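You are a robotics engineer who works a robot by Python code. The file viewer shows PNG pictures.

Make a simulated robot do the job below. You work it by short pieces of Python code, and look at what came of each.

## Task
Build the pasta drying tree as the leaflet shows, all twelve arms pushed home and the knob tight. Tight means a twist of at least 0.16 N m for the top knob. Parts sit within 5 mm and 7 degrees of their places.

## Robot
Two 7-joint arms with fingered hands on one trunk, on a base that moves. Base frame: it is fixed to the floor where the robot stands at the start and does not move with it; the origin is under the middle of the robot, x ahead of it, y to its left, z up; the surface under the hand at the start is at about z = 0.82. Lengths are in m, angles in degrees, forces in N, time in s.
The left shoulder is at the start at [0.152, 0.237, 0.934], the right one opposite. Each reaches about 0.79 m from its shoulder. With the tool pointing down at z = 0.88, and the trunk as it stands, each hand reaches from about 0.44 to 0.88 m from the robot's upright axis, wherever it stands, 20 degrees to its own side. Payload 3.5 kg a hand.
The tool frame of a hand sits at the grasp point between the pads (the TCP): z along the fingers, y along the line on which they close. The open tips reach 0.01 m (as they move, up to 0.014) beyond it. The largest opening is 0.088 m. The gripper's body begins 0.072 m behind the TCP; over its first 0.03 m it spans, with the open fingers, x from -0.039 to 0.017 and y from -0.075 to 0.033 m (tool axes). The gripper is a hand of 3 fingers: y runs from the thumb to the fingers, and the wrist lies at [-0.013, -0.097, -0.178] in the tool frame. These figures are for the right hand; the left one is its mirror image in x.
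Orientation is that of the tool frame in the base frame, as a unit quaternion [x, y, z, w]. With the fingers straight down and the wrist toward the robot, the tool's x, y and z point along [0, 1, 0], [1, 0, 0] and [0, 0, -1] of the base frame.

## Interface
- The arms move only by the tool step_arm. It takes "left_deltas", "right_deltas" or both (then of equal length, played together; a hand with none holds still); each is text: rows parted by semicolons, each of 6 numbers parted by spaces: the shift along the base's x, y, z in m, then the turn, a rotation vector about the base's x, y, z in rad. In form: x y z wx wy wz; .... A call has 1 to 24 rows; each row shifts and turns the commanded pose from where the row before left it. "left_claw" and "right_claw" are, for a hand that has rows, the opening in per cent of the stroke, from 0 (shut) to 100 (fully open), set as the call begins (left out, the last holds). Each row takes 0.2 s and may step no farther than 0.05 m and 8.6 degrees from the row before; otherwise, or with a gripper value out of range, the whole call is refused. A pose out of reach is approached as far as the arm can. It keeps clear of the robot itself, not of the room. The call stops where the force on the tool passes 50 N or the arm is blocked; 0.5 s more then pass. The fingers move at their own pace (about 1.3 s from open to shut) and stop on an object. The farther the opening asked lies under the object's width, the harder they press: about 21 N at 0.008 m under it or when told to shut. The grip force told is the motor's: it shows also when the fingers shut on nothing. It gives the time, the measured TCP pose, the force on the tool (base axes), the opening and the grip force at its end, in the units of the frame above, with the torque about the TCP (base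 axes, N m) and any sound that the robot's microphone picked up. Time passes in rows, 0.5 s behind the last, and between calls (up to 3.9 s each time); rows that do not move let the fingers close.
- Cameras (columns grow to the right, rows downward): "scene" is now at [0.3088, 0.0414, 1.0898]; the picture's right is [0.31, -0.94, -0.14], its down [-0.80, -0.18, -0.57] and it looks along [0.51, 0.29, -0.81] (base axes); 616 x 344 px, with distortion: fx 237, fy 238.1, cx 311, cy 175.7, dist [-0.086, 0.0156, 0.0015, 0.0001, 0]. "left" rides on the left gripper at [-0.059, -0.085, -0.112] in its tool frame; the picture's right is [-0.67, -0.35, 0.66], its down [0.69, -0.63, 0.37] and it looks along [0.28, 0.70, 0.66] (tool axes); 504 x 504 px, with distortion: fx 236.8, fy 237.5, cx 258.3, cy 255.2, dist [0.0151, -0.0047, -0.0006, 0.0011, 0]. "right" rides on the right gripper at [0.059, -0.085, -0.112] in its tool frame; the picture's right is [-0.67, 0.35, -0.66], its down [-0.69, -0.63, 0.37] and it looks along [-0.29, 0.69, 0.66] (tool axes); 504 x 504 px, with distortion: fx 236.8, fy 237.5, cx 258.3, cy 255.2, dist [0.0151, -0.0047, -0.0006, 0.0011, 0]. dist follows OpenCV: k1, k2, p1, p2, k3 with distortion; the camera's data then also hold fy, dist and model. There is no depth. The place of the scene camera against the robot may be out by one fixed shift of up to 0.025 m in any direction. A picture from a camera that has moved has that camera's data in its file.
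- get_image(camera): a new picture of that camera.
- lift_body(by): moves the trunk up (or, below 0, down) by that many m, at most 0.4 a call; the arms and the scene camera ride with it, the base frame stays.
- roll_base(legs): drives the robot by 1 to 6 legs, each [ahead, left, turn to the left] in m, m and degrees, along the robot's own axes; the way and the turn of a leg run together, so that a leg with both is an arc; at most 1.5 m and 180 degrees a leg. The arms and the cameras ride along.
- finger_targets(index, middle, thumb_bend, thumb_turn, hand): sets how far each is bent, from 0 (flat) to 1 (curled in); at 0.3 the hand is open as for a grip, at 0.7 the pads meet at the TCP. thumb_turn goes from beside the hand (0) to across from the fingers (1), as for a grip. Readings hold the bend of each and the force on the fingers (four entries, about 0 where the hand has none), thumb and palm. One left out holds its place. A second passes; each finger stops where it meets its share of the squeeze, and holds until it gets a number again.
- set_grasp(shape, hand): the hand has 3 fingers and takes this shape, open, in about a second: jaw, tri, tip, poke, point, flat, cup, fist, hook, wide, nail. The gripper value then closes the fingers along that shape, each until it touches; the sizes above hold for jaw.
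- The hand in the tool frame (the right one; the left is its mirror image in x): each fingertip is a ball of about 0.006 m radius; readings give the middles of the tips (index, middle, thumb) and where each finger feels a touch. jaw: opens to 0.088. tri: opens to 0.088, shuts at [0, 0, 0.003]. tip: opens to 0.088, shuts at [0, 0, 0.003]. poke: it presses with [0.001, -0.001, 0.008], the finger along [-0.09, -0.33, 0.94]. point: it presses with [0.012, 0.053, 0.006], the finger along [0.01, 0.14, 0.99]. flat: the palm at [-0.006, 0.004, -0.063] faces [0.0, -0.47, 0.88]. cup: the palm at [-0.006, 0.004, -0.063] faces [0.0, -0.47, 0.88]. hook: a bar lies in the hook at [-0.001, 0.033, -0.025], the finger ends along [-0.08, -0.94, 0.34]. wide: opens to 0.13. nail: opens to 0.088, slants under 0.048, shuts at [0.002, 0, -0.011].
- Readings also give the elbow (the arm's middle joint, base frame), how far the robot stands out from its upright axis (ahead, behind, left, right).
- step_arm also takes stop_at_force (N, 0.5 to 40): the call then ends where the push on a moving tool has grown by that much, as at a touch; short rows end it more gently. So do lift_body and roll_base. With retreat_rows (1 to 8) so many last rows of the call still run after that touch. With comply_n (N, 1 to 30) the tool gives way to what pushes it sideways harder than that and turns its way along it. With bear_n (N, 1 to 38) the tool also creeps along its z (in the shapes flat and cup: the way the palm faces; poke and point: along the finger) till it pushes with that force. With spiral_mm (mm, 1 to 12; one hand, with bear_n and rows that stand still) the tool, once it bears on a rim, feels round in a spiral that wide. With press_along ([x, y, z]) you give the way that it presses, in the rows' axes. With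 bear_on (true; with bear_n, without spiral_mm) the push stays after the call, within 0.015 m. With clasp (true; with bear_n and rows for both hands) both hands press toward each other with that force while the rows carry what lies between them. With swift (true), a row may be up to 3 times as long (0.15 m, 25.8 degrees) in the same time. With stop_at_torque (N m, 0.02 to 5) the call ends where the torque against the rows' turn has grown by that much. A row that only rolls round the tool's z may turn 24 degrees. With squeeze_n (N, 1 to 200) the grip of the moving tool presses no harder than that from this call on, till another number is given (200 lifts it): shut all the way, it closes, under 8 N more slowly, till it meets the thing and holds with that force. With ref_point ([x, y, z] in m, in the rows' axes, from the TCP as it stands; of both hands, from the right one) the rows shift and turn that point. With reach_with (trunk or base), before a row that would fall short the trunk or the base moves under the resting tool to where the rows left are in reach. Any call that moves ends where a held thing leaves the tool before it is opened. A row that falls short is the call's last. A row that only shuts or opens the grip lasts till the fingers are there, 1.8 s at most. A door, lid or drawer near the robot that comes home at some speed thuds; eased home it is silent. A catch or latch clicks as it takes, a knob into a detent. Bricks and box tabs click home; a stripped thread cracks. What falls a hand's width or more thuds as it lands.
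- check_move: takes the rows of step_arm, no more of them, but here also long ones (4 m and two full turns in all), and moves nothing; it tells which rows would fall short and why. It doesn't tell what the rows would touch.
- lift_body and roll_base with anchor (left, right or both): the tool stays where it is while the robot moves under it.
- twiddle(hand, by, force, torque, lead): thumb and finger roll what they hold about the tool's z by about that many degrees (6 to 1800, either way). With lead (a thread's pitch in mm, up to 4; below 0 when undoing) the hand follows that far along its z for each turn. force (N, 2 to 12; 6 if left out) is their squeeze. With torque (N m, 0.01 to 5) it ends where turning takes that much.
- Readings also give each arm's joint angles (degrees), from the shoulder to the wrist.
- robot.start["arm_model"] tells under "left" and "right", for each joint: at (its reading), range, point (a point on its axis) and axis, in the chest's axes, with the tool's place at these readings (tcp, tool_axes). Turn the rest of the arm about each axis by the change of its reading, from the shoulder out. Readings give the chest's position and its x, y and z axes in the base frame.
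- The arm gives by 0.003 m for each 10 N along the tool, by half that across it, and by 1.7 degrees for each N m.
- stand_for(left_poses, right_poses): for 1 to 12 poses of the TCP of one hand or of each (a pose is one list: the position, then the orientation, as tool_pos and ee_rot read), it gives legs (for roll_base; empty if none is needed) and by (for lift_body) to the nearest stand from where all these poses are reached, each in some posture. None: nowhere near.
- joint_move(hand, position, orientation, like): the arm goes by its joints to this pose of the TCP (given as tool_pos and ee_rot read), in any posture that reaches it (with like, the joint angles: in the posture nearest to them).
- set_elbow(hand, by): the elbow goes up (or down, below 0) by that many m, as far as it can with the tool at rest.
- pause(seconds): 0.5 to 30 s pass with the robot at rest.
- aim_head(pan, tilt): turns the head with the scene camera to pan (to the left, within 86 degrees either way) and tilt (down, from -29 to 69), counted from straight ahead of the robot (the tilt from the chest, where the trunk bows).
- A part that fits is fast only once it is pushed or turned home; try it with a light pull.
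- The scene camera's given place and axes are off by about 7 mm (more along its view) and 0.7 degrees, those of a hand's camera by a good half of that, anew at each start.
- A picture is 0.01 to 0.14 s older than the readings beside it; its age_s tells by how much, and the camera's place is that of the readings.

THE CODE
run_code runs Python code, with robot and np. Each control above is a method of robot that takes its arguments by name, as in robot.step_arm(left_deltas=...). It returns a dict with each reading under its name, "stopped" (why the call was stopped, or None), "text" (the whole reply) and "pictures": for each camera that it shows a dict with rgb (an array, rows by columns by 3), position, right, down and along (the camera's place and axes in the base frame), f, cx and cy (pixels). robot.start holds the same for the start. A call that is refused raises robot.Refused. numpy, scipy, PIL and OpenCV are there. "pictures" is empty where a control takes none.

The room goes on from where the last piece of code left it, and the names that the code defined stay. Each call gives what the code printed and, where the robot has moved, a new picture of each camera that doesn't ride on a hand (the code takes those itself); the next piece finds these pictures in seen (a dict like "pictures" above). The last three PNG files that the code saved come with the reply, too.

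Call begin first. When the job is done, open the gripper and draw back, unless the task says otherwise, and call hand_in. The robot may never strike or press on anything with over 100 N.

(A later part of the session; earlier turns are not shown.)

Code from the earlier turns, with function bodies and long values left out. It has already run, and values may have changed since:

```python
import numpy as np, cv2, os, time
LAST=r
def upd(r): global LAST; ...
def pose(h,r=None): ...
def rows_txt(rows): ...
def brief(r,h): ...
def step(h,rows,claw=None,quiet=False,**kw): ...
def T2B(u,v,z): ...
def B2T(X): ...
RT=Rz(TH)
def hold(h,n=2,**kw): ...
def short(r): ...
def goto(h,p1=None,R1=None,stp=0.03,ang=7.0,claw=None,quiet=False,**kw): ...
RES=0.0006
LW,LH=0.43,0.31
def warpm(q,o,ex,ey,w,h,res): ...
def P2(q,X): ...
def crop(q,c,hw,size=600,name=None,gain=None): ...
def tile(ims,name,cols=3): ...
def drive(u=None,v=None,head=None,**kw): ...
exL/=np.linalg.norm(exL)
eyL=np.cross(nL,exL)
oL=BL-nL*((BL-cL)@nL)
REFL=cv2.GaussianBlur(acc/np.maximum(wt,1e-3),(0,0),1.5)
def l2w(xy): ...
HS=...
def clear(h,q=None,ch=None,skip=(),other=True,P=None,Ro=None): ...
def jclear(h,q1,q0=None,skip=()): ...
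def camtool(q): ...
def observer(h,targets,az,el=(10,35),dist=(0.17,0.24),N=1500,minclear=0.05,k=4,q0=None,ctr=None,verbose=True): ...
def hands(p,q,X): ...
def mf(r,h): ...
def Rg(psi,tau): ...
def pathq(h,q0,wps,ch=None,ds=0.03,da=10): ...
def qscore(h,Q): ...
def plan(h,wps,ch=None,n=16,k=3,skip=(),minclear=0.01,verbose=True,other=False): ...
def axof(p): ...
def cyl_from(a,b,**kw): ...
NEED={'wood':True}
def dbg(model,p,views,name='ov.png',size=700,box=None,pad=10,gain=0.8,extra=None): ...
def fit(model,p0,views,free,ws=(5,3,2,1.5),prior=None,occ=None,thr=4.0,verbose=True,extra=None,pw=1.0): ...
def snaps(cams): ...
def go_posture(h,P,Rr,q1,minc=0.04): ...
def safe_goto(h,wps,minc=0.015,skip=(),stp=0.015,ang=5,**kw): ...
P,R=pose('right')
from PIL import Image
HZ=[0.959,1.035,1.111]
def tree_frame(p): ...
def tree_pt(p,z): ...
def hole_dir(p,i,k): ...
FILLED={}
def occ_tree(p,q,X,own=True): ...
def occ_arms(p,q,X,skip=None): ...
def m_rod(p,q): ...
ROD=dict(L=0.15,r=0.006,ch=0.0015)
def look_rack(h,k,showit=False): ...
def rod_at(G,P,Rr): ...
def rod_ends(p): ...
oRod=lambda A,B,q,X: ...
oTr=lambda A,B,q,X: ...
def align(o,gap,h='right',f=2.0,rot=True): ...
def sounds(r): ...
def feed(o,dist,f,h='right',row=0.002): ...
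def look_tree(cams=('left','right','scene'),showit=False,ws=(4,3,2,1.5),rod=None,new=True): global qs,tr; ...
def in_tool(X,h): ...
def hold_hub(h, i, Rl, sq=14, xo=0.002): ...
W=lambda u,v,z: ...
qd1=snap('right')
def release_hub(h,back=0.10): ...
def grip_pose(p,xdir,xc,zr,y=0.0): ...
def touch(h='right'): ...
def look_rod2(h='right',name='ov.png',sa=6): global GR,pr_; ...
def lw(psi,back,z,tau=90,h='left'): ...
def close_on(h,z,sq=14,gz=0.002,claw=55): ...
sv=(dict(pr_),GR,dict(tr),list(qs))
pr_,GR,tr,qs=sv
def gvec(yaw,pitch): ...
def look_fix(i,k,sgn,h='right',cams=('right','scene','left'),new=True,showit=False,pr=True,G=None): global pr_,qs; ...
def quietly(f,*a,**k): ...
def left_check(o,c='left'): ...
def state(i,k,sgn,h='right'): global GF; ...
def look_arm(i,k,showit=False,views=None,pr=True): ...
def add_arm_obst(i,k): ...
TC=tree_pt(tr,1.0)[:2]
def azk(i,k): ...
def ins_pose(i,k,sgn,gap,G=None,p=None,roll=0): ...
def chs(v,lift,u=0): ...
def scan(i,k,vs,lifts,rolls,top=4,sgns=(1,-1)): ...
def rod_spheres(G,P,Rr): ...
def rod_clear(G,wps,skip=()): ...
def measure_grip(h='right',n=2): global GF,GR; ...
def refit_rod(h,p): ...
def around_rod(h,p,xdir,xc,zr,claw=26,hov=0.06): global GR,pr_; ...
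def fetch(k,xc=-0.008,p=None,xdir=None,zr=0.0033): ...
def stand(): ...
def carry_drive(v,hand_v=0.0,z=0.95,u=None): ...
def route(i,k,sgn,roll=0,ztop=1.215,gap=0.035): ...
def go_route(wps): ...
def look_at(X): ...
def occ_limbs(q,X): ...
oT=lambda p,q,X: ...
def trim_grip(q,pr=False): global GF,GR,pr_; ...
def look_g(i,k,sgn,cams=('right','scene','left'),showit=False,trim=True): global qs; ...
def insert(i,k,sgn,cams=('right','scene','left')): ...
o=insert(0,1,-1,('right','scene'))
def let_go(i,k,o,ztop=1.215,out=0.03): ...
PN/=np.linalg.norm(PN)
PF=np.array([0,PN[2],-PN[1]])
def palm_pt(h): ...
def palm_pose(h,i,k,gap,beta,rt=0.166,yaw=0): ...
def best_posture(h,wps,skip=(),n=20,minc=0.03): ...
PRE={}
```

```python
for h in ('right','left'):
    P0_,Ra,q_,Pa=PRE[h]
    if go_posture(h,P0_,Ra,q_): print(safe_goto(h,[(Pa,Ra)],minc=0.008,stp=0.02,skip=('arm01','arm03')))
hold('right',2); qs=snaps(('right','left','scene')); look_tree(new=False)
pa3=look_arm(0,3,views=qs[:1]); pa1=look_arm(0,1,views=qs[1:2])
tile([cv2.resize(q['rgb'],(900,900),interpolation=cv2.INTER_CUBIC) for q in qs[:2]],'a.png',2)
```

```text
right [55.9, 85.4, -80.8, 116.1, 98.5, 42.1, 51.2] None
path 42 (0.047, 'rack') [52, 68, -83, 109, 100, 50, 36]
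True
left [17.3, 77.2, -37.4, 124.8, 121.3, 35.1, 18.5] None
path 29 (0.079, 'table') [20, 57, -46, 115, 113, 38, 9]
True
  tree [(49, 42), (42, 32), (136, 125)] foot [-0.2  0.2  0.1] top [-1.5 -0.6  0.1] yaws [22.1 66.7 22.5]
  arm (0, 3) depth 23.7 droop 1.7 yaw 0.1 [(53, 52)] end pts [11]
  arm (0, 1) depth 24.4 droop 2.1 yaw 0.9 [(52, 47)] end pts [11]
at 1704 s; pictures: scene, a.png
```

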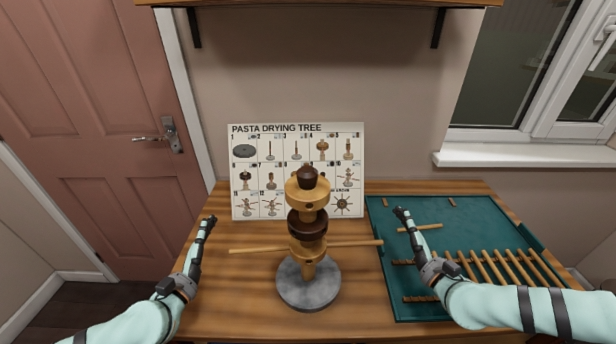

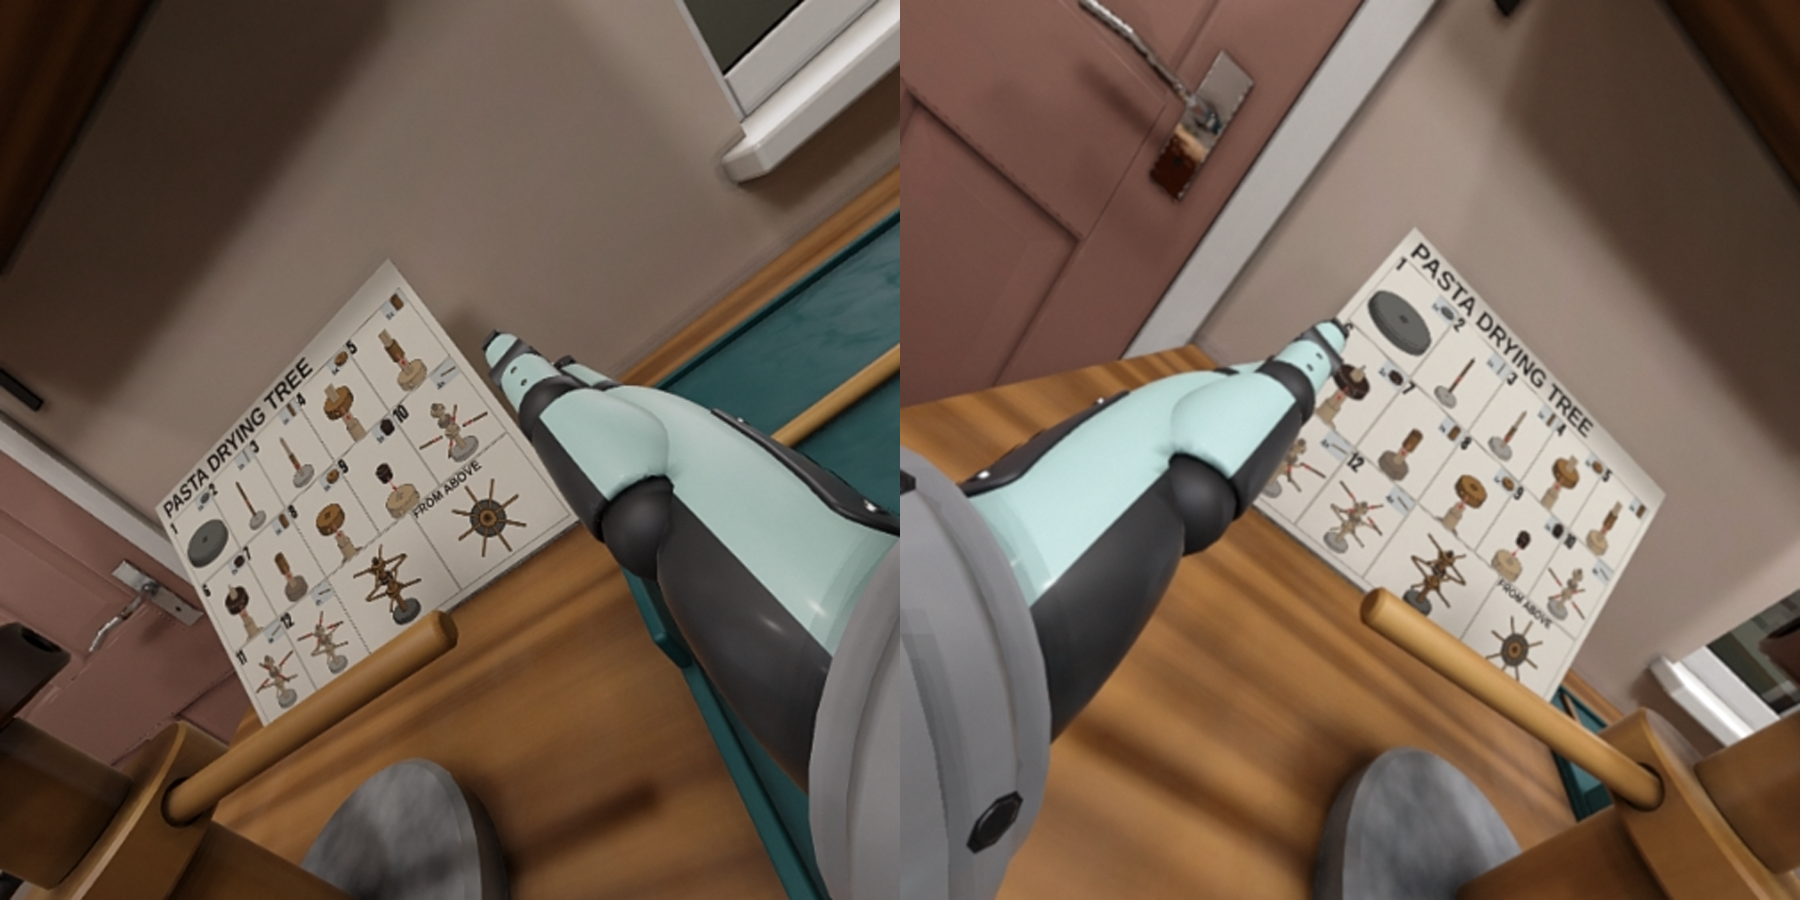

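```python
def end_in_palm(h,i,k,pa):
    q=[q for q in qs if q['cam']==h][0]; d=hole_dir(tr,i,k); c=tree_pt(tr,HZ[i]); X=c+d*0.03+axof(pa)*(pa['rt']-0.03); t=in_tool(X,h)-palm_pt(h)
    return np.array([t[0],t[2]*PF[2]+t[1]*PF[1],t@PN])   # across, along fingers, gap
def both(dr,dl,n,**kw):
    rows=lambda d:[np.r_[np.array(d)/n,0,0,0]]*n+[np.zeros(6)]*3
    r=upd(robot.step_arm(right_deltas=rows_txt(rows(dr)),left_deltas=rows_txt(rows(dl)),**kw)); return r
def see_pair(i,kr,kl,pr=True):
    global qs
    qs=snaps(('right','left','scene')); quietly(look_tree,new=False); A={}
    for h,k,q in (('right',kr,qs[0]),('left',kl,qs[1])):
        pa=look_arm(i,k,views=[q],pr=False); A[h]=(pa,end_in_palm(h,i,k,pa)); FILLED[(i,k)]=pa['rt']
    d=hole_dir(tr,i,kl); sh=(tree_pt(tr,HZ[i])-np.r_[TC,HZ[i]]); A['shift']=sh@d
    if pr: print('   depth R,L',[round((0.19-A[h][0]['rt'])*1000,1) for h in ('right','left')],[A[h][0]['_q'][0] for h in ('right','left')],'end in palm R',(A['right'][1]*1000).round(1),'L',(A['left'][1]*1000).round(1),'hub shift',(RT.inv().apply(sh)*1000).round(1),'yaw',round(tr['a%d'%i],1))
    return A
def palm_shift(h,e,gap):
    return pose(h)[1].apply(np.array([e[0],0,0])+PF*e[1]+PN*(e[2]-gap))
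TC=tree_pt(tr,0.98)[:2]
A=see_pair(0,3,1)
r=both(palm_shift('right',A['right'][1],0.02),palm_shift('left',A['left'][1],0.02),6,stop_at_force=3); print(r['stopped']); A=see_pair(0,3,1)
r=both(palm_shift('right',A['right'][1],0.008),palm_shift('left',A['left'][1],0.008),4,stop_at_force=3); print(r['stopped']); A=see_pair(0,3,1)
tile([crop(q,tree_pt(tr,HZ[0])+hole_dir(tr,0,k)*0.166,70,700,gain=0.7) for q,k in zip(qs[:2],(3,1))],'a.png',2)
```

```text
depth R,L [np.float64(23.7), np.float64(24.2)] [(53, 52), (52, 45)] end in palm R [-2.3 -0.9 62.8] L [-1.6 -3.4 60.6] hub shift [0.1 0.1 0.1] yaw 22.1
None
   depth R,L [np.float64(23.7), np.float64(24.2)] [(39, 37), (38, 37)] end in palm R [-0.7  0.4 21. ] L [ 2.3  1.6 21.6] hub shift [-0.   0.2  0.1] yaw 22.1
None
   depth R,L [np.float64(23.7), np.float64(24.2)] [(32, 32), (34, 33)] end in palm R [-0.3 -0.3  6.4] L [-0.4 -0.3  8. ] hub shift [-0.   0.2  0. ] yaw 22.2
at 1708 s; pictures: scene, a.png
```

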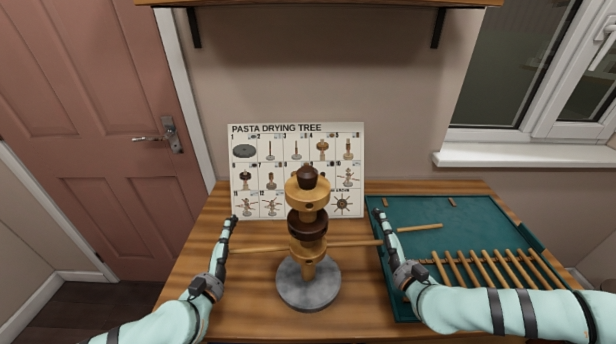

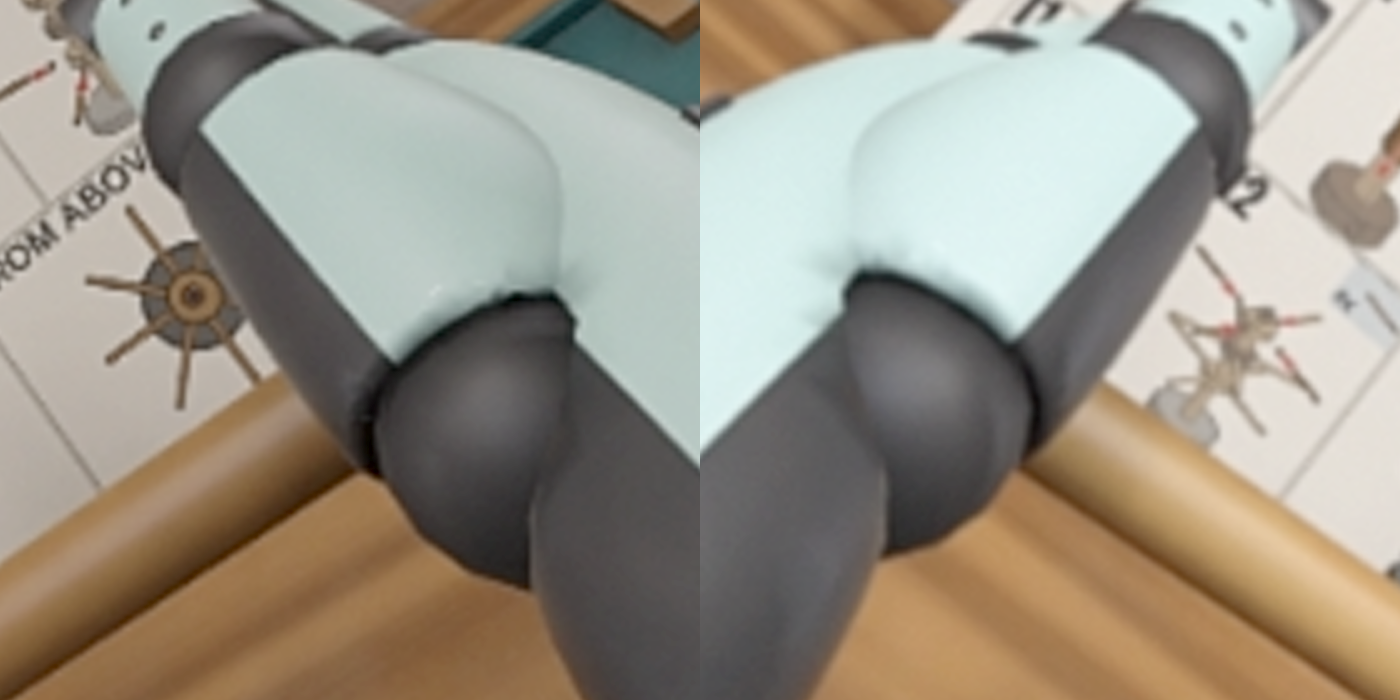

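```python
def press_log(i,kr,kl,steps,fmax,stp=0.001):
    global A
    d=hole_dir(tr,i,kl); d[2]=0; sd=np.cross([0,0,1],d)
    for j in range(steps):
        bal=float(np.clip(-0.5*A['shift'],-0.0006,0.0006))
        r=both(d*(stp+bal),d*(-stp+bal),1); Fr,Fl=mf(r,'right'),mf(r,'left')
        A=see_pair(i,kr,kl,pr=False)
        print(j,'FR',np.round([-Fr@d,Fr@sd,Fr[2]],1),'FL',np.round([Fl@d,Fl@sd,Fl[2]],1),'palm',r['right_finger forces'],r['left_finger forces'][4:],'gapR',(A['right'][1]*1000).round(1),'gapL',(A['left'][1]*1000).round(1),'shift',round(A['shift']*1000,1),'yaw',round(tr['a%d'%i],1),r['stopped'] or '',sounds(r))
        if max(-Fr@d,Fl@d)>fmax or r['stopped'] or sounds(r) or abs(A['shift'])>0.005: break
        if max(np.hypot(Fr@sd,Fr[2]),np.hypot(Fl@sd,Fl[2]))>0.35*abs(Fr@d)+2.5: print('side load'); break
press_log(0,3,1,16,9)
```

```text
0 FR [-0.1 -0.3  0.1] FL [ 0.1 -0.1 -0.2] palm [0.0, 0.1, 0.0, 0.0, 0.0, 0.1] [0.1, 0.0] gapR [ 0.4 -0.5  5.4] gapL [ 0.2 -0.2  6.8] shift 0.1 yaw 22.2  []
1 FR [-0.2 -0.1  0. ] FL [ 0.3 -0.1  0.1] palm [0.0, 0.0, 0.1, 0.0, 0.0, 0.0] [0.0, 0.0] gapR [ 0.3 -0.3  5.4] gapL [-0.5 -0.4  5.8] shift 0.1 yaw 22.3  []
2 FR [0.2 0.  0.1] FL [0.1 0.  0.2] palm [0.0, 0.0, 0.1, 0.0, 0.1, 0.0] [0.0, 0.0] gapR [-0.  -0.8  3.4] gapL [ 0.  -0.3  4.7] shift 0.0 yaw 22.3  []
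3 FR [ 0.1  0.3 -0.2] FL [-0.2  0.1  0.3] palm [0.0, 0.0, 0.0, 0.0, 0.0, 0.0] [0.1, 0.0] gapR [-0.5 -0.7  2.6] gapL [-0.1 -0.3  3.7] shift 0.1 yaw 22.3  []
4 FR [ 0.  -0.  -0.2] FL [-0.  -0.2 -0.2] palm [0.0, 0.0, 0.0, 0.0, 0.0, 0.0] [0.0, 0.1] gapR [-1.1 -0.7  1.8] gapL [ 0.7 -0.4  2. ] shift 0.2 yaw 22.3  []
5 FR [-0.1  0.2 -0.2] FL [0.2 0.4 0.3] palm [0.1, 0.0, 0.1, 0.1, 0.0, 0.0] [0.0, 0.2] gapR [ 0.  -1.2  0.8] gapL [ 0.3 -0.4  1.1] shift 0.2 yaw 22.2  []
6 FR [0.4 0.1 0.2] FL [0.4 0.3 0.3] palm [0.0, 0.0, 0.0, 0.0, 0.0, 0.0] [0.0, 0.8] gapR [ 0.  -1.7  0.1] gapL [ 0.4 -0.3  0.5] shift -0.4 yaw 21.9  []
7 FR [ 0.7 -0.1  0.2] FL [ 1.5 -0.2  0.4] palm [0.1, 0.0, 0.0, 0.0, 0.0, 0.4] [0.0, 1.2] gapR [-0.2 -1.3 -1.8] gapL [ 0.3 -0.2  0.1] shift -0.5 yaw 22.0  []
8 FR [ 0.8 -0.2  0.2] FL [ 1.  -0.1  0.2] palm [0.1, 0.0, 0.0, 0.0, 0.1, 0.6] [0.0, 1.0] gapR [ 0.7 -1.5 -2.5] gapL [ 0.5 -0.1 -1.7] shift -0.2 yaw 21.8  []
9 FR [ 2.2 -0.   0.2] FL [1.4 0.1 0. ] palm [0.1, 0.0, 0.0, 0.0, 0.1, 2.0] [0.0, 1.8] gapR [ 0.7 -1.3 -3.6] gapL [ 0.3 -0.6 -2.1] shift 0.3 yaw 22.0  []
10 FR [ 3.1 -0.2  0.2] FL [ 3.3 -0.1  0.4] palm [0.0, 0.0, 0.1, 0.1, 0.0, 3.0] [0.0, 3.3] gapR [ 0.7 -1.4 -3.7] gapL [ 0.4 -0.5 -2.6] shift 0.0 yaw 22.0  []
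11 FR [ 5.2 -0.1 -0. ] FL [ 5.4 -0.2  0.4] palm [0.0, 0.0, 0.1, 0.0, 0.0, 4.9] [0.0, 4.9] gapR [ 0.4 -1.5 -4. ] gapL [ 0.2 -0.9 -3.4] shift 0.0 yaw 22.2  []
12 FR [ 4.4 -0.2 -0.4] FL [ 4.6 -0.1  0.2] palm [0.1, 0.0, 0.1, 0.0, 0.0, 4.4] [0.0, 4.8] gapR [-0.6 -4.5 -6.2] gapL [ 0.4 -1.3 -3.9] shift -0.3 yaw 22.3  []
13 FR [ 5.4  0.4 -0.2] FL [ 5.6 -0.4 -0.1] palm [0.0, 0.0, 0.0, 0.0, 0.0, 5.7] [0.1, 5.9] gapR [-0.3 -4.8 -6.5] gapL [ 0.5 -1.1 -4. ] shift -0.4 yaw 22.3  []
14 FR [ 6.   0.2 -0.1] FL [ 6.8 -0.4  0.2] palm [0.1, 0.0, 0.0, 0.0, 0.0, 6.2] [0.0, 6.7] gapR [-0.3 -4.8 -6.5] gapL [ 0.6 -1.4 -4.3] shift -0.6 yaw 22.3  []
15 FR [ 7.3 -0.  -0.6] FL [ 7.5 -0.  -0.1] palm [0.0, 0.0, 0.0, 0.0, 0.1, 7.6] [0.1, 7.2] gapR [ 0.8 -5.2 -7.8] gapL [ 0.7 -1.4 -4.4] shift -0.3 yaw 22.1  []
at 1723 s; pictures: scene
```

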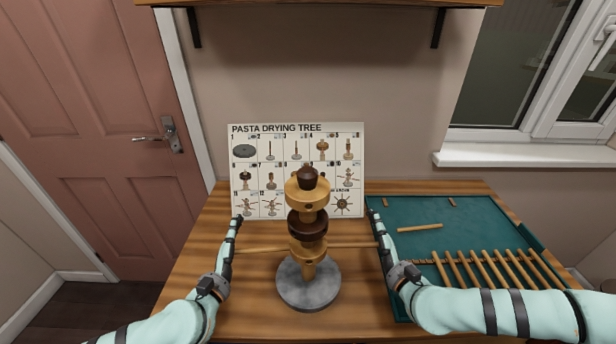

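```python
press_log(0,3,1,14,19)
tile([cv2.resize(q['rgb'],(700,700),interpolation=cv2.INTER_CUBIC) for q in qs[:2]],'a.png',2)
```

```text
0 FR [ 9.1 -0.1 -0.3] FL [ 9.8 -0.3  0.1] palm [0.0, 0.1, 0.0, 0.0, 0.1, 9.6] [0.0, 9.3] gapR [ 0.7 -5.  -8.1] gapL [ 1.  -1.6 -4.7] shift -0.5 yaw 22.3  []
1 FR [ 8.7 -0.2 -0.5] FL [ 8.3  0.  -0.1] palm [0.0, 0.0, 0.0, 0.0, 0.2, 9.2] [0.0, 8.6] gapR [ 0.9 -5.1 -8. ] gapL [ 1.8 -3.5 -6.1] shift 0.3 yaw 22.2  []
2 FR [11.4  0.2 -0.4] FL [10.8  0.2 -0.3] palm [0.1, 0.0, 0.1, 0.0, 0.1, 11.8] [0.1, 11.4] gapR [ 0.7 -5.  -8.2] gapL [-1.2 -0.3 -6.7] shift 0.3 yaw 22.3  []
3 FR [14.   0.1 -0.3] FL [14.1  0.  -0.4] palm [0.1, 0.0, 0.0, 0.0, 0.1, 14.8] [0.1, 14.4] gapR [ 0.7 -4.8 -8.3] gapL [ 1.1 -4.3 -6.9] shift 0.1 yaw 22.4  []
4 FR [16.5 -0.  -1. ] FL [16.8 -0.  -0.7] palm [0.1, 0.1, 0.0, 0.0, 0.0, 16.7] [0.1, 16.3] gapR [ 0.7 -4.8 -8.5] gapL [ 1.2 -4.1 -6.8] shift 0.0 yaw 22.3  []
5 FR [19.8  0.1 -0.7] FL [19.3  0.4 -1.1] palm [0.0, 0.0, 0.0, 0.1, 0.1, 20.5] [0.1, 20.1] gapR [ 1.2 -5.2 -8.6] gapL [ 1.6 -3.7 -7. ] shift -0.2 yaw 22.2  []
at 1728 s; pictures: scene, a.png
```

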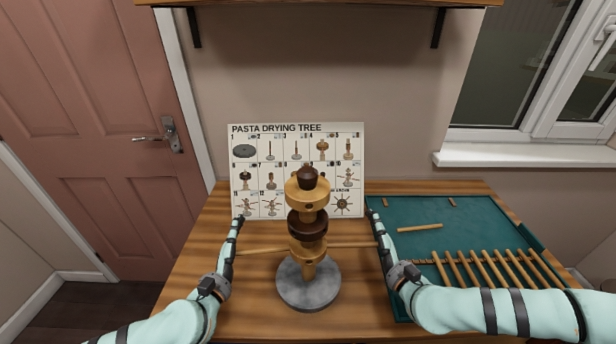

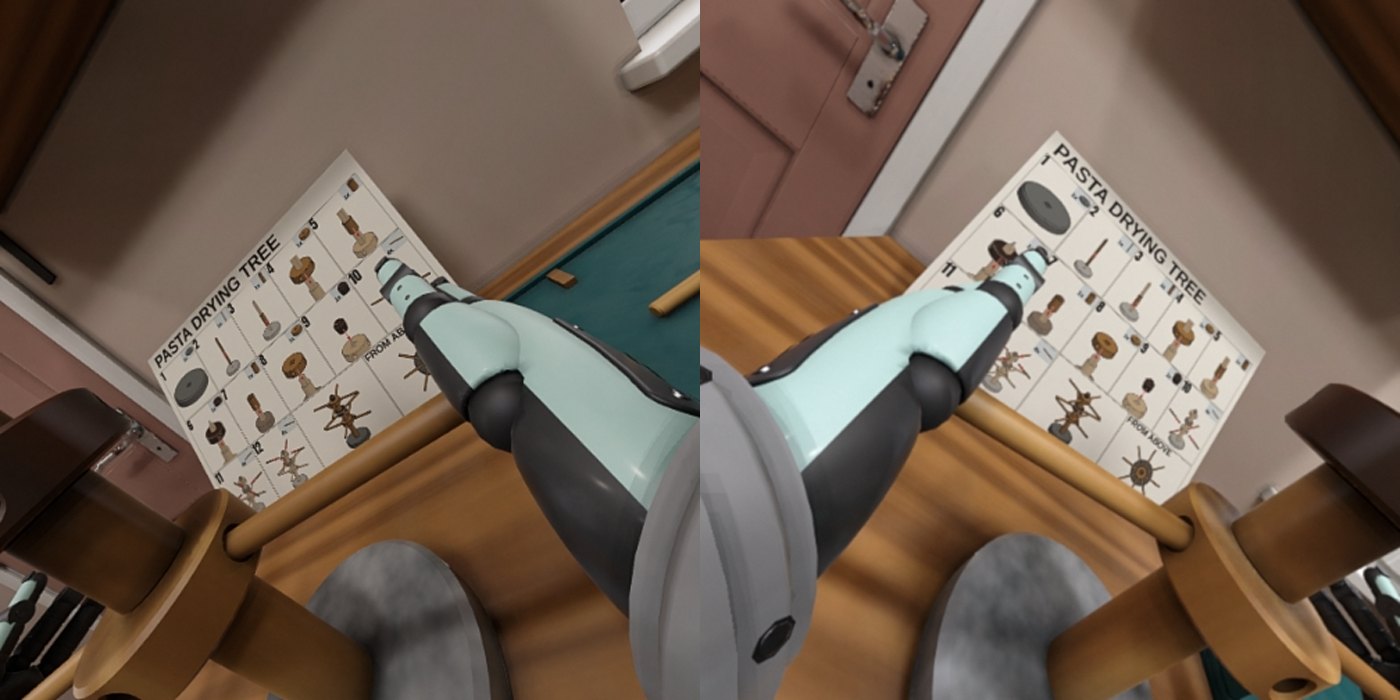

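```python
d=hole_dir(tr,0,1); d[2]=0
r=both(-d*0.012,d*0.012,6); r=both(-d*0.045,d*0.045,5); A=see_pair(0,3,1); pa3=look_arm(0,3,views=qs[:1],showit=True); pa1=look_arm(0,1,views=qs[1:2])
```

```text
depth R,L [np.float64(24.3), np.float64(24.1)] [(52, 49), (53, 50)] end in palm R [-1.2 -6.8 41.9] L [ 1.1 -4.3 43.1] hub shift [-0.4 -0.6  0.1] yaw 22.1
  arm (0, 3) depth 25.5 droop 1.6 yaw -0.5 [(48, 21)] end pts [8]
  arm (0, 1) depth 19.3 droop 0.7 yaw -0.5 [(34, 19)] end pts [8]
at 1732 s; pictures: scene, ov.png
```

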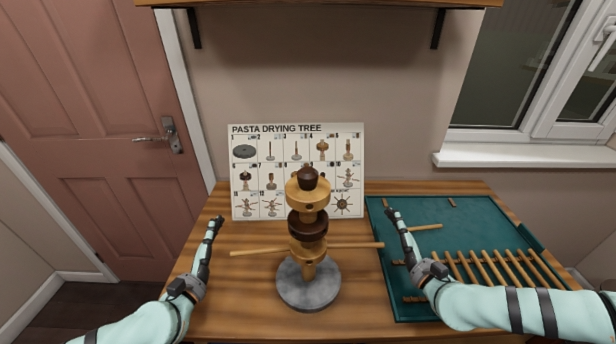

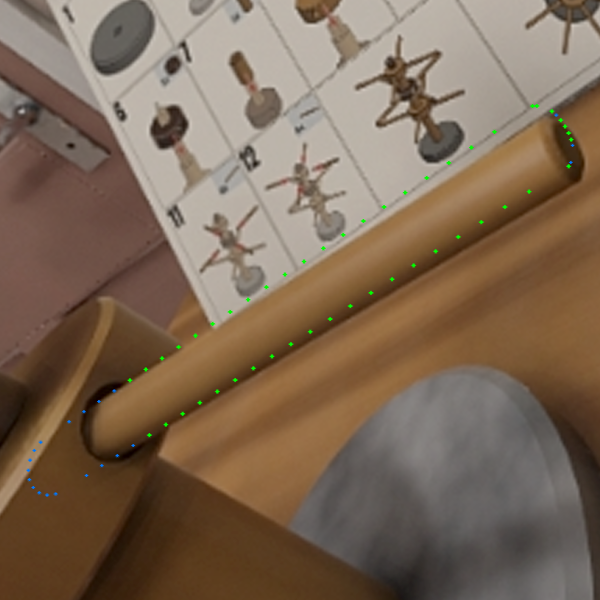

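```python
def look_arm(i,k,showit=False,views=None,pr=True):
    NEED['wood']=False; d=hole_dir(tr,i,k); c=tree_pt(tr,HZ[i]); rt=FILLED[(i,k)]; views=views or qs; up=tree_frame(tr)[:,2]; sd=np.cross(up,d)
    def m2(p,q):
        e=axof(p); m=c+d*0.03+e*(p['rt']-0.03-0.075); X,T,v=m_rod(dict(p,x=m[0],y=m[1],z=m[2]),q); return X-q['toff'],T,v
    oc=lambda p,q,X: hands(p,q,X)|occ_tree(tr,q,X,False)|occ_arms(tr,q,X,(i,k))|(np.linalg.norm((X-c)[:,:2],axis=1)<0.043)|occ_limbs(q,X)
    best=None
    for dr,yw,r0 in ((1.7,0,rt),(0,0,rt),(1.5,1,0.166),(1.5,-1,0.166),(0,0,0.162),(0.8,0,0.164)):
        e=d-up*np.radians(dr)+sd*np.radians(yw); p=cyl_from(c+e,c,**ROD); p['rt']=r0
        p=fit(m2,p,views,['rt','az','el'],ws=(4,3,2,1.5,1.2),occ=oc,prior=dict(rt=(r0,.004),az=(p['az'],2),el=(p['el'],2)),verbose=False); s=sum(b for a,b in p['_q'])
        if best is None or s>best[0]: best=(s,p)
    p=best[1]; e=axof(p); ne=[int((dd[0]<80).sum()) if dd is not None else 0 for dd in p['_data']]; p['ne']=sum(ne); p['droop']=np.degrees(-e@up)
    if pr: print('  arm',(i,k),'depth',round((0.19-p['rt'])*1000,1),'droop',round(p['droop'],1),'yaw',round(np.degrees(e@sd),1),p['_q'],'end pts',ne)
    if showit: dbg(m2,p,views,size=600)
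    return p
pa3=look_arm(0,3,views=qs[:1],showit=True); pa1=look_arm(0,1,views=qs[1:2])
def arm_rod(i,k,pa):
    c=tree_pt(tr,HZ[i]); m=c+hole_dir(tr,i,k)*0.03+axof(pa)*(pa['rt']-0.105); return dict(ROD,x=m[0],y=m[1],z=m[2],az=pa['az'],el=pa['el'])
Pk,Rk=grip_pose(arm_rod(0,3,pa3),W(0,1,0),0.03,0.003); P,Rr=pose('right')
Q=pathq('right',LAST['right_joint angles'],[(P,Rr),(P+W(0,-0.06,0.08),Rr),(Pk+W(0,-0.05,0.12),Rk),(Pk+[0,0,0.05],Rk),(Pk,Rk)]); print(None if Q is None else (round(qscore('right',Q)),Q[-1].round(),min(clear('right',qq,skip=('arm03',)) for qq in Q)))
```

```text
arm (0, 3) depth 24.2 droop 2.1 yaw -2.0 [(53, 50)] end pts [11]
  arm (0, 1) depth 24.1 droop 2.5 yaw 2.0 [(53, 51)] end pts [11]
None
at 1732 s; pictures: ov.png
```

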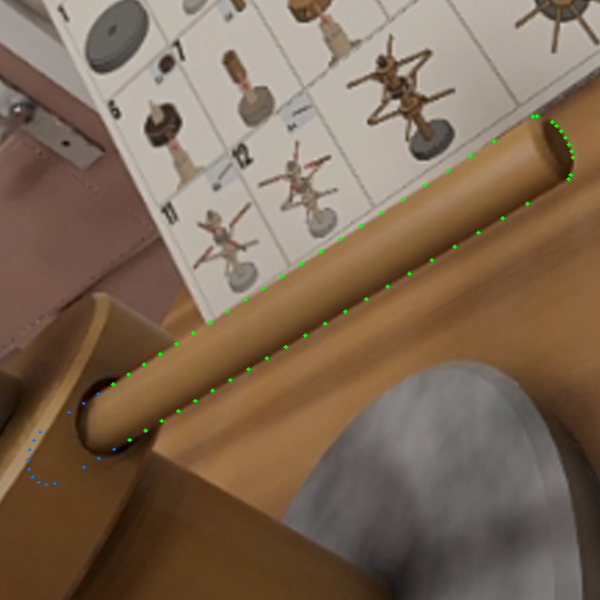

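```python
P,Rr=pose('right'); goto('right',P+W(0,-0.07,0.0),Rr,stp=0.02,quiet=True)
upd(robot.set_grasp(shape='tri',hand='right')); step('right',[np.zeros(6)]*4,claw=30,quiet=True)
e=axof(pa3); Xe=tree_pt(tr,HZ[0])+hole_dir(tr,0,3)*0.03+e*(pa3['rt']-0.03)
Rk=R.align_vectors([-e,[0,0,1]],[[0,0,1],[1,0,0]],weights=[np.inf,1])[0]
print(safe_goto('right',[(Xe+e*0.025,Rk)],minc=0.005,skip=('arm03',),stp=0.015)); hold('right',2)
qs=snaps(('right','left','scene')); look_tree(new=False); pa3=look_arm(0,3,views=qs[:1],showit=True)
e=axof(pa3); Xe=tree_pt(tr,HZ[0])+hole_dir(tr,0,3)*0.03+e*(pa3['rt']-0.03); t=in_tool(Xe-e*0.015,'right'); print(t)
dd=pose('right')[1].apply(t-np.array([0,-0.001,0.003])); lat=dd-e*(dd@e)
r=step('right',[np.r_[lat,0,0,0]]+[np.r_[(dd-lat)/8,0,0,0]]*8+[np.zeros(6)]*2,stop_at_force=2.5,quiet=True); print(r['stopped'])
r=step('right',[np.zeros(6)]*8,claw=0,squeeze_n=4,quiet=True); upd(robot.finger_targets(thumb_turn=1.0,hand='right')); touch(); print(LAST['right_finger forces'])
qs=snaps(('right','left','scene')); look_tree(new=False); h0=tree_pt(tr,HZ[0]); P0=camtool(qs[0])[0]+qs[0]['toff']
for j in range(2):
    r=step('right',[np.r_[e*0.001,0,0,0]]*2+[np.zeros(6)]*3,stop_at_force=4,quiet=True); qs=snaps(('right','left','scene')); quietly(look_tree,new=False)
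    print('hand moved',round((camtool(qs[0])[0]+qs[0]['toff']-P0)@e*1000,1),'hub followed',round((tree_pt(tr,HZ[0])-h0)@e*1000,1),'F',round(mf(r,'right')@e,1),sounds(r))
```

```text
path 35 (0.028, 'rack') [56, 70, -92, 92, 43, 54, 92]
True
  tree [(167, 142), (53, 38), (138, 128)] foot [-0.6 -0.3  0.1] top [-2.3 -1.   0.1] yaws [22.2 66.2 23.2]
  arm (0, 3) depth 23.5 droop 2.0 yaw -2.1 [(48, 47)] end pts [8]
[-0.     -0.0014  0.0416]
None
     touch [[3.6, 4.9, 2.0], [-5.0, 3.9, 3.0], [0.6, -5.5, 2.4]] open 0.0039 bend [0.69, 0.69, 0.66, 1.0]
[1.6, 2.3, 0.1, 0.1, 3.2, 0.0]
  tree [(167, 146), (53, 35), (139, 128)] foot [-0.7 -0.2  0.2] top [-2.3 -0.8  0.2] yaws [22.3 66.  23. ]
hand moved 1.2 hub followed 0.1 F -0.3 []
hand moved 3.4 hub followed -0.0 F -0.4 []
at 1748 s; pictures: scene, ov.png
```

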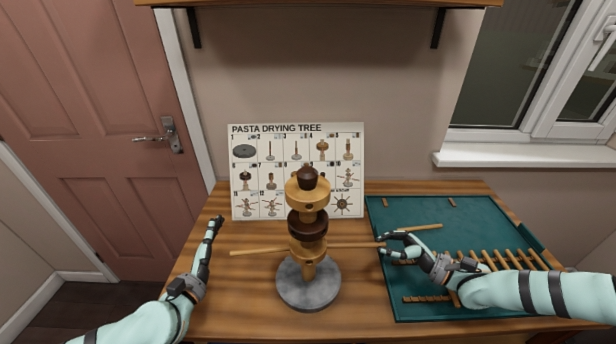

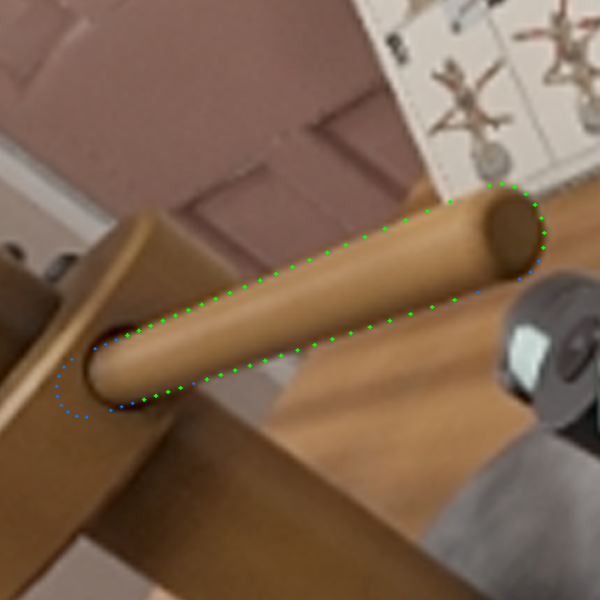

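```python
d3=hole_dir(tr,0,3); sd3=np.cross([0,0,1],d3)
r=step('right',[np.r_[sd3*0.0023+[0,0,0.001],0,0,0]]*2+[np.r_[-d3*0.001,0,0,0]]*4+[np.zeros(6)]*3,stop_at_force=3,quiet=True); print(mf(r,'right'))
for c_ in (14,30): step('right',[np.zeros(6)]*2,claw=c_,quiet=True)
r=step('right',[np.r_[d3*0.006,0,0,0]]*8+[np.zeros(6)]*2,stop_at_force=3,quiet=True)
qs=snaps(('right','left','scene')); look_tree(new=False); pa3=look_arm(0,3,views=qs[:1])
print(LW,LH,RES,B2T(oL),B2T(exL),B2T(eyL),REFL.shape)
g,m=warpm(qs[0],oL,exL,eyL,LW,LH,RES); Image.fromarray(np.clip(g,0,255).astype('u1')).save('a.png')
```

```text
[-0.39  0.17 -0.19]
  tree [(167, 142), (53, 38), (137, 125)] foot [-0.6 -0.1  0.2] top [-2.1 -0.7  0.2] yaws [22.3 66.1 23.2]
  arm (0, 3) depth 23.1 droop 1.5 yaw -0.4 [(45, 45)] end pts [3]
0.43 0.31 0.0006 [0.6847 0.5367 0.8247] [ 0.025  -0.9997  0.    ] [0.5002 0.0125 0.8658] (517, 717)
at 1754 s; pictures: scene, a.png
```

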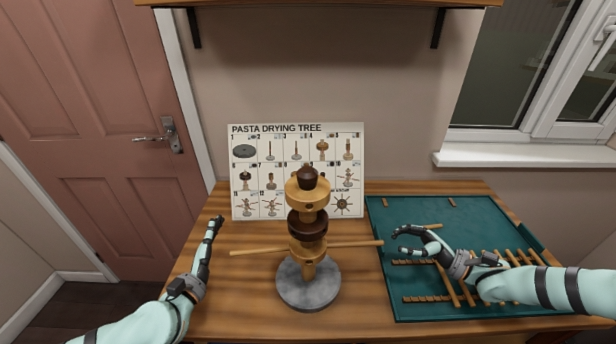

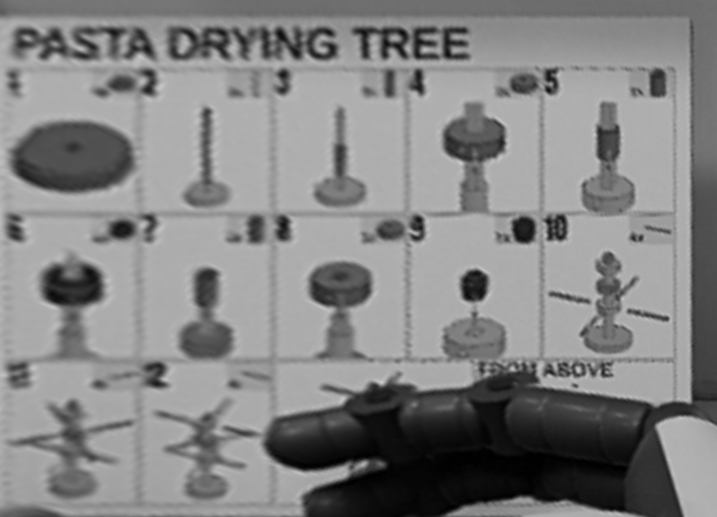

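```python
fig=l2w([[575,440]])[0]; tg=l2w([[510,375],[640,375],[510,505],[640,505]])
step('right',[np.zeros(6)]*2,claw=10,quiet=True)
ob=observer('right',tg,az=(170,250),el=(15,55),dist=(0.10,0.14),N=5000,minclear=0.022,k=5,ctr=fig)
```

```text
3
   28 [0.706 0.218 0.94 ] cam [0.665 0.076 0.92 ] [56, 21, -30, 39, 141, -52, 148] (0.031, 'leaflet') path (-0.014, 'leaflet')
   17 [0.675 0.25  0.906] cam [0.683 0.106 0.943] [69, 23, -59, 29, 151, -65, 148] (0.031, 'table') path (-0.024, 'leaflet')
   15 [0.705 0.216 0.921] cam [0.668 0.072 0.908] [64, 21, -41, 26, 152, -61, 160] (0.024, 'leaflet') path (-0.021, 'leaflet')
at 1756 s; pictures: scene
```

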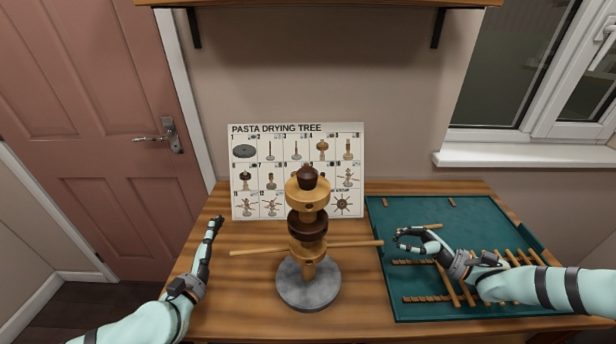

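```python
def rect(q,c_px,hw_px,up=5):
    n=int(2*hw_px*up); gx,gy=np.meshgrid(np.arange(n),np.arange(n)); X=l2w(np.c_[c_px[0]-hw_px+gx.ravel()/up,c_px[1]-hw_px+gy.ravel()/up]); uv=P2(q,X).astype('f4')
    return cv2.remap(q['rgb'],uv[:,0].reshape(n,n),uv[:,1].reshape(n,n),cv2.INTER_CUBIC)
V=[qd1,sv[3][0],sv[3][2]]
ims=[rect(q,(575,443),62) for q in V]+[rect(q,(610,290),62) for q in V]; tile(ims,'a.png')
```

```text
at 1756 s; pictures: a.png
```

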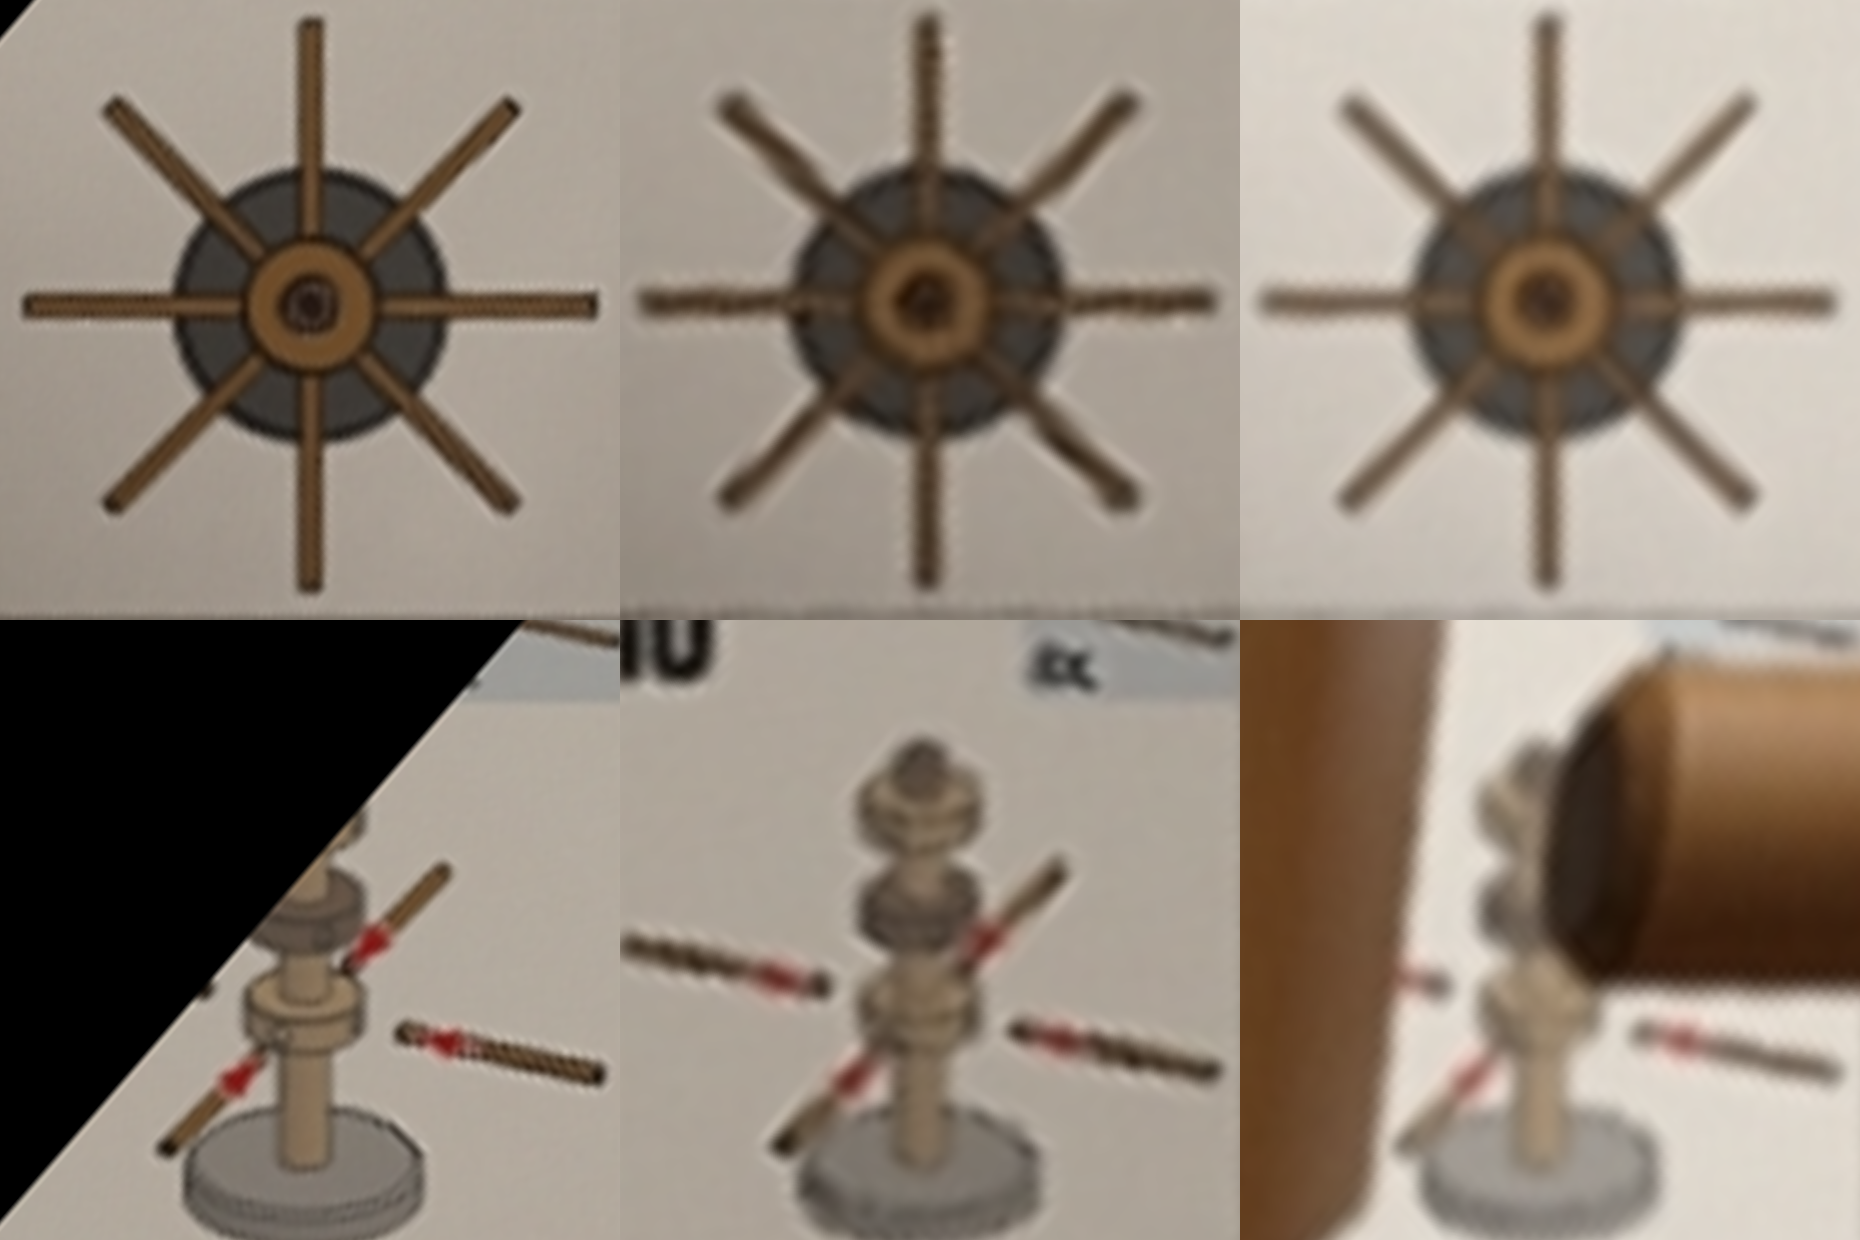

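```python
from scipy.ndimage import map_coordinates, gaussian_filter1d
im=rect(qd1,(575,443),70).astype(float); g=im.mean(2); c0_=np.array([350.5,345.5])
def prof(ang,r0,r1,w=0,c=c0_,ch=g):
    rr=np.arange(r0,r1,0.25); d_=np.array([np.cos(ang),np.sin(ang)]); n_=np.array([-d_[1],d_[0]]); out=0
    for o_ in np.linspace(-w,w,5): X=c+rr[:,None]*d_+o_*n_; out=out+map_coordinates(ch,[X[:,1],X[:,0]],order=1)/5
    return rr,out
def edge(rr,p,sign=1): dp=gaussian_filter1d(p,4,order=1)*sign; return rr[dp.argmax()]
tips=[edge(*prof(np.radians(45*k),265,310,3)) for k in range(8)]; disc=[edge(*prof(np.radians(45*k+22.5),120,155,3)) for k in range(8)]
hubi=[edge(*prof(np.radians(45*k+22.5),50,75,1,ch=im[:,:,0]),-1) for k in range(8)]
wid=[]
for k in range(8):
    a=np.radians(45*k); c=c0_+220*np.array([np.cos(a),np.sin(a)]); wid.append(edge(*prof(a+np.pi/2,4,25,15,c))+edge(*prof(a-np.pi/2,4,25,15,c)))
print('tips',np.add(tips[:4],tips[4:])/2,'disc',np.add(disc[:4],disc[4:])/2,'hub inner',np.add(hubi[:4],hubi[4:])/2,'width',np.round(wid,1))
rr,p=zip(*[prof(np.radians(45*k+22.5),50,85,1,ch=im[:,:,0]) for k in range(8)]); print(np.mean(p,0)[::8].round(),rr[0][::8])
```

```text
tips [288.    287.625 288.    288.75 ] disc [138.875 139.25  139.25  139.125] hub inner [61.125 61.875 61.    60.875] width [26.5 26.8 26.8 24.5 25.8 27.2 26.5 23.8]
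[110. 110. 109. 106.  99.  87.  73.  60.  50.  45.  45.  49.  55.  59.  61.  62.  62.  62.] [50. 52. 54. 56. 58. 60. 62. 64. 66. 68. 70. 72. 74. 76. 78. 80. 82. 84.]
at 1756 s; pictures: none, as the robot has not moved
```

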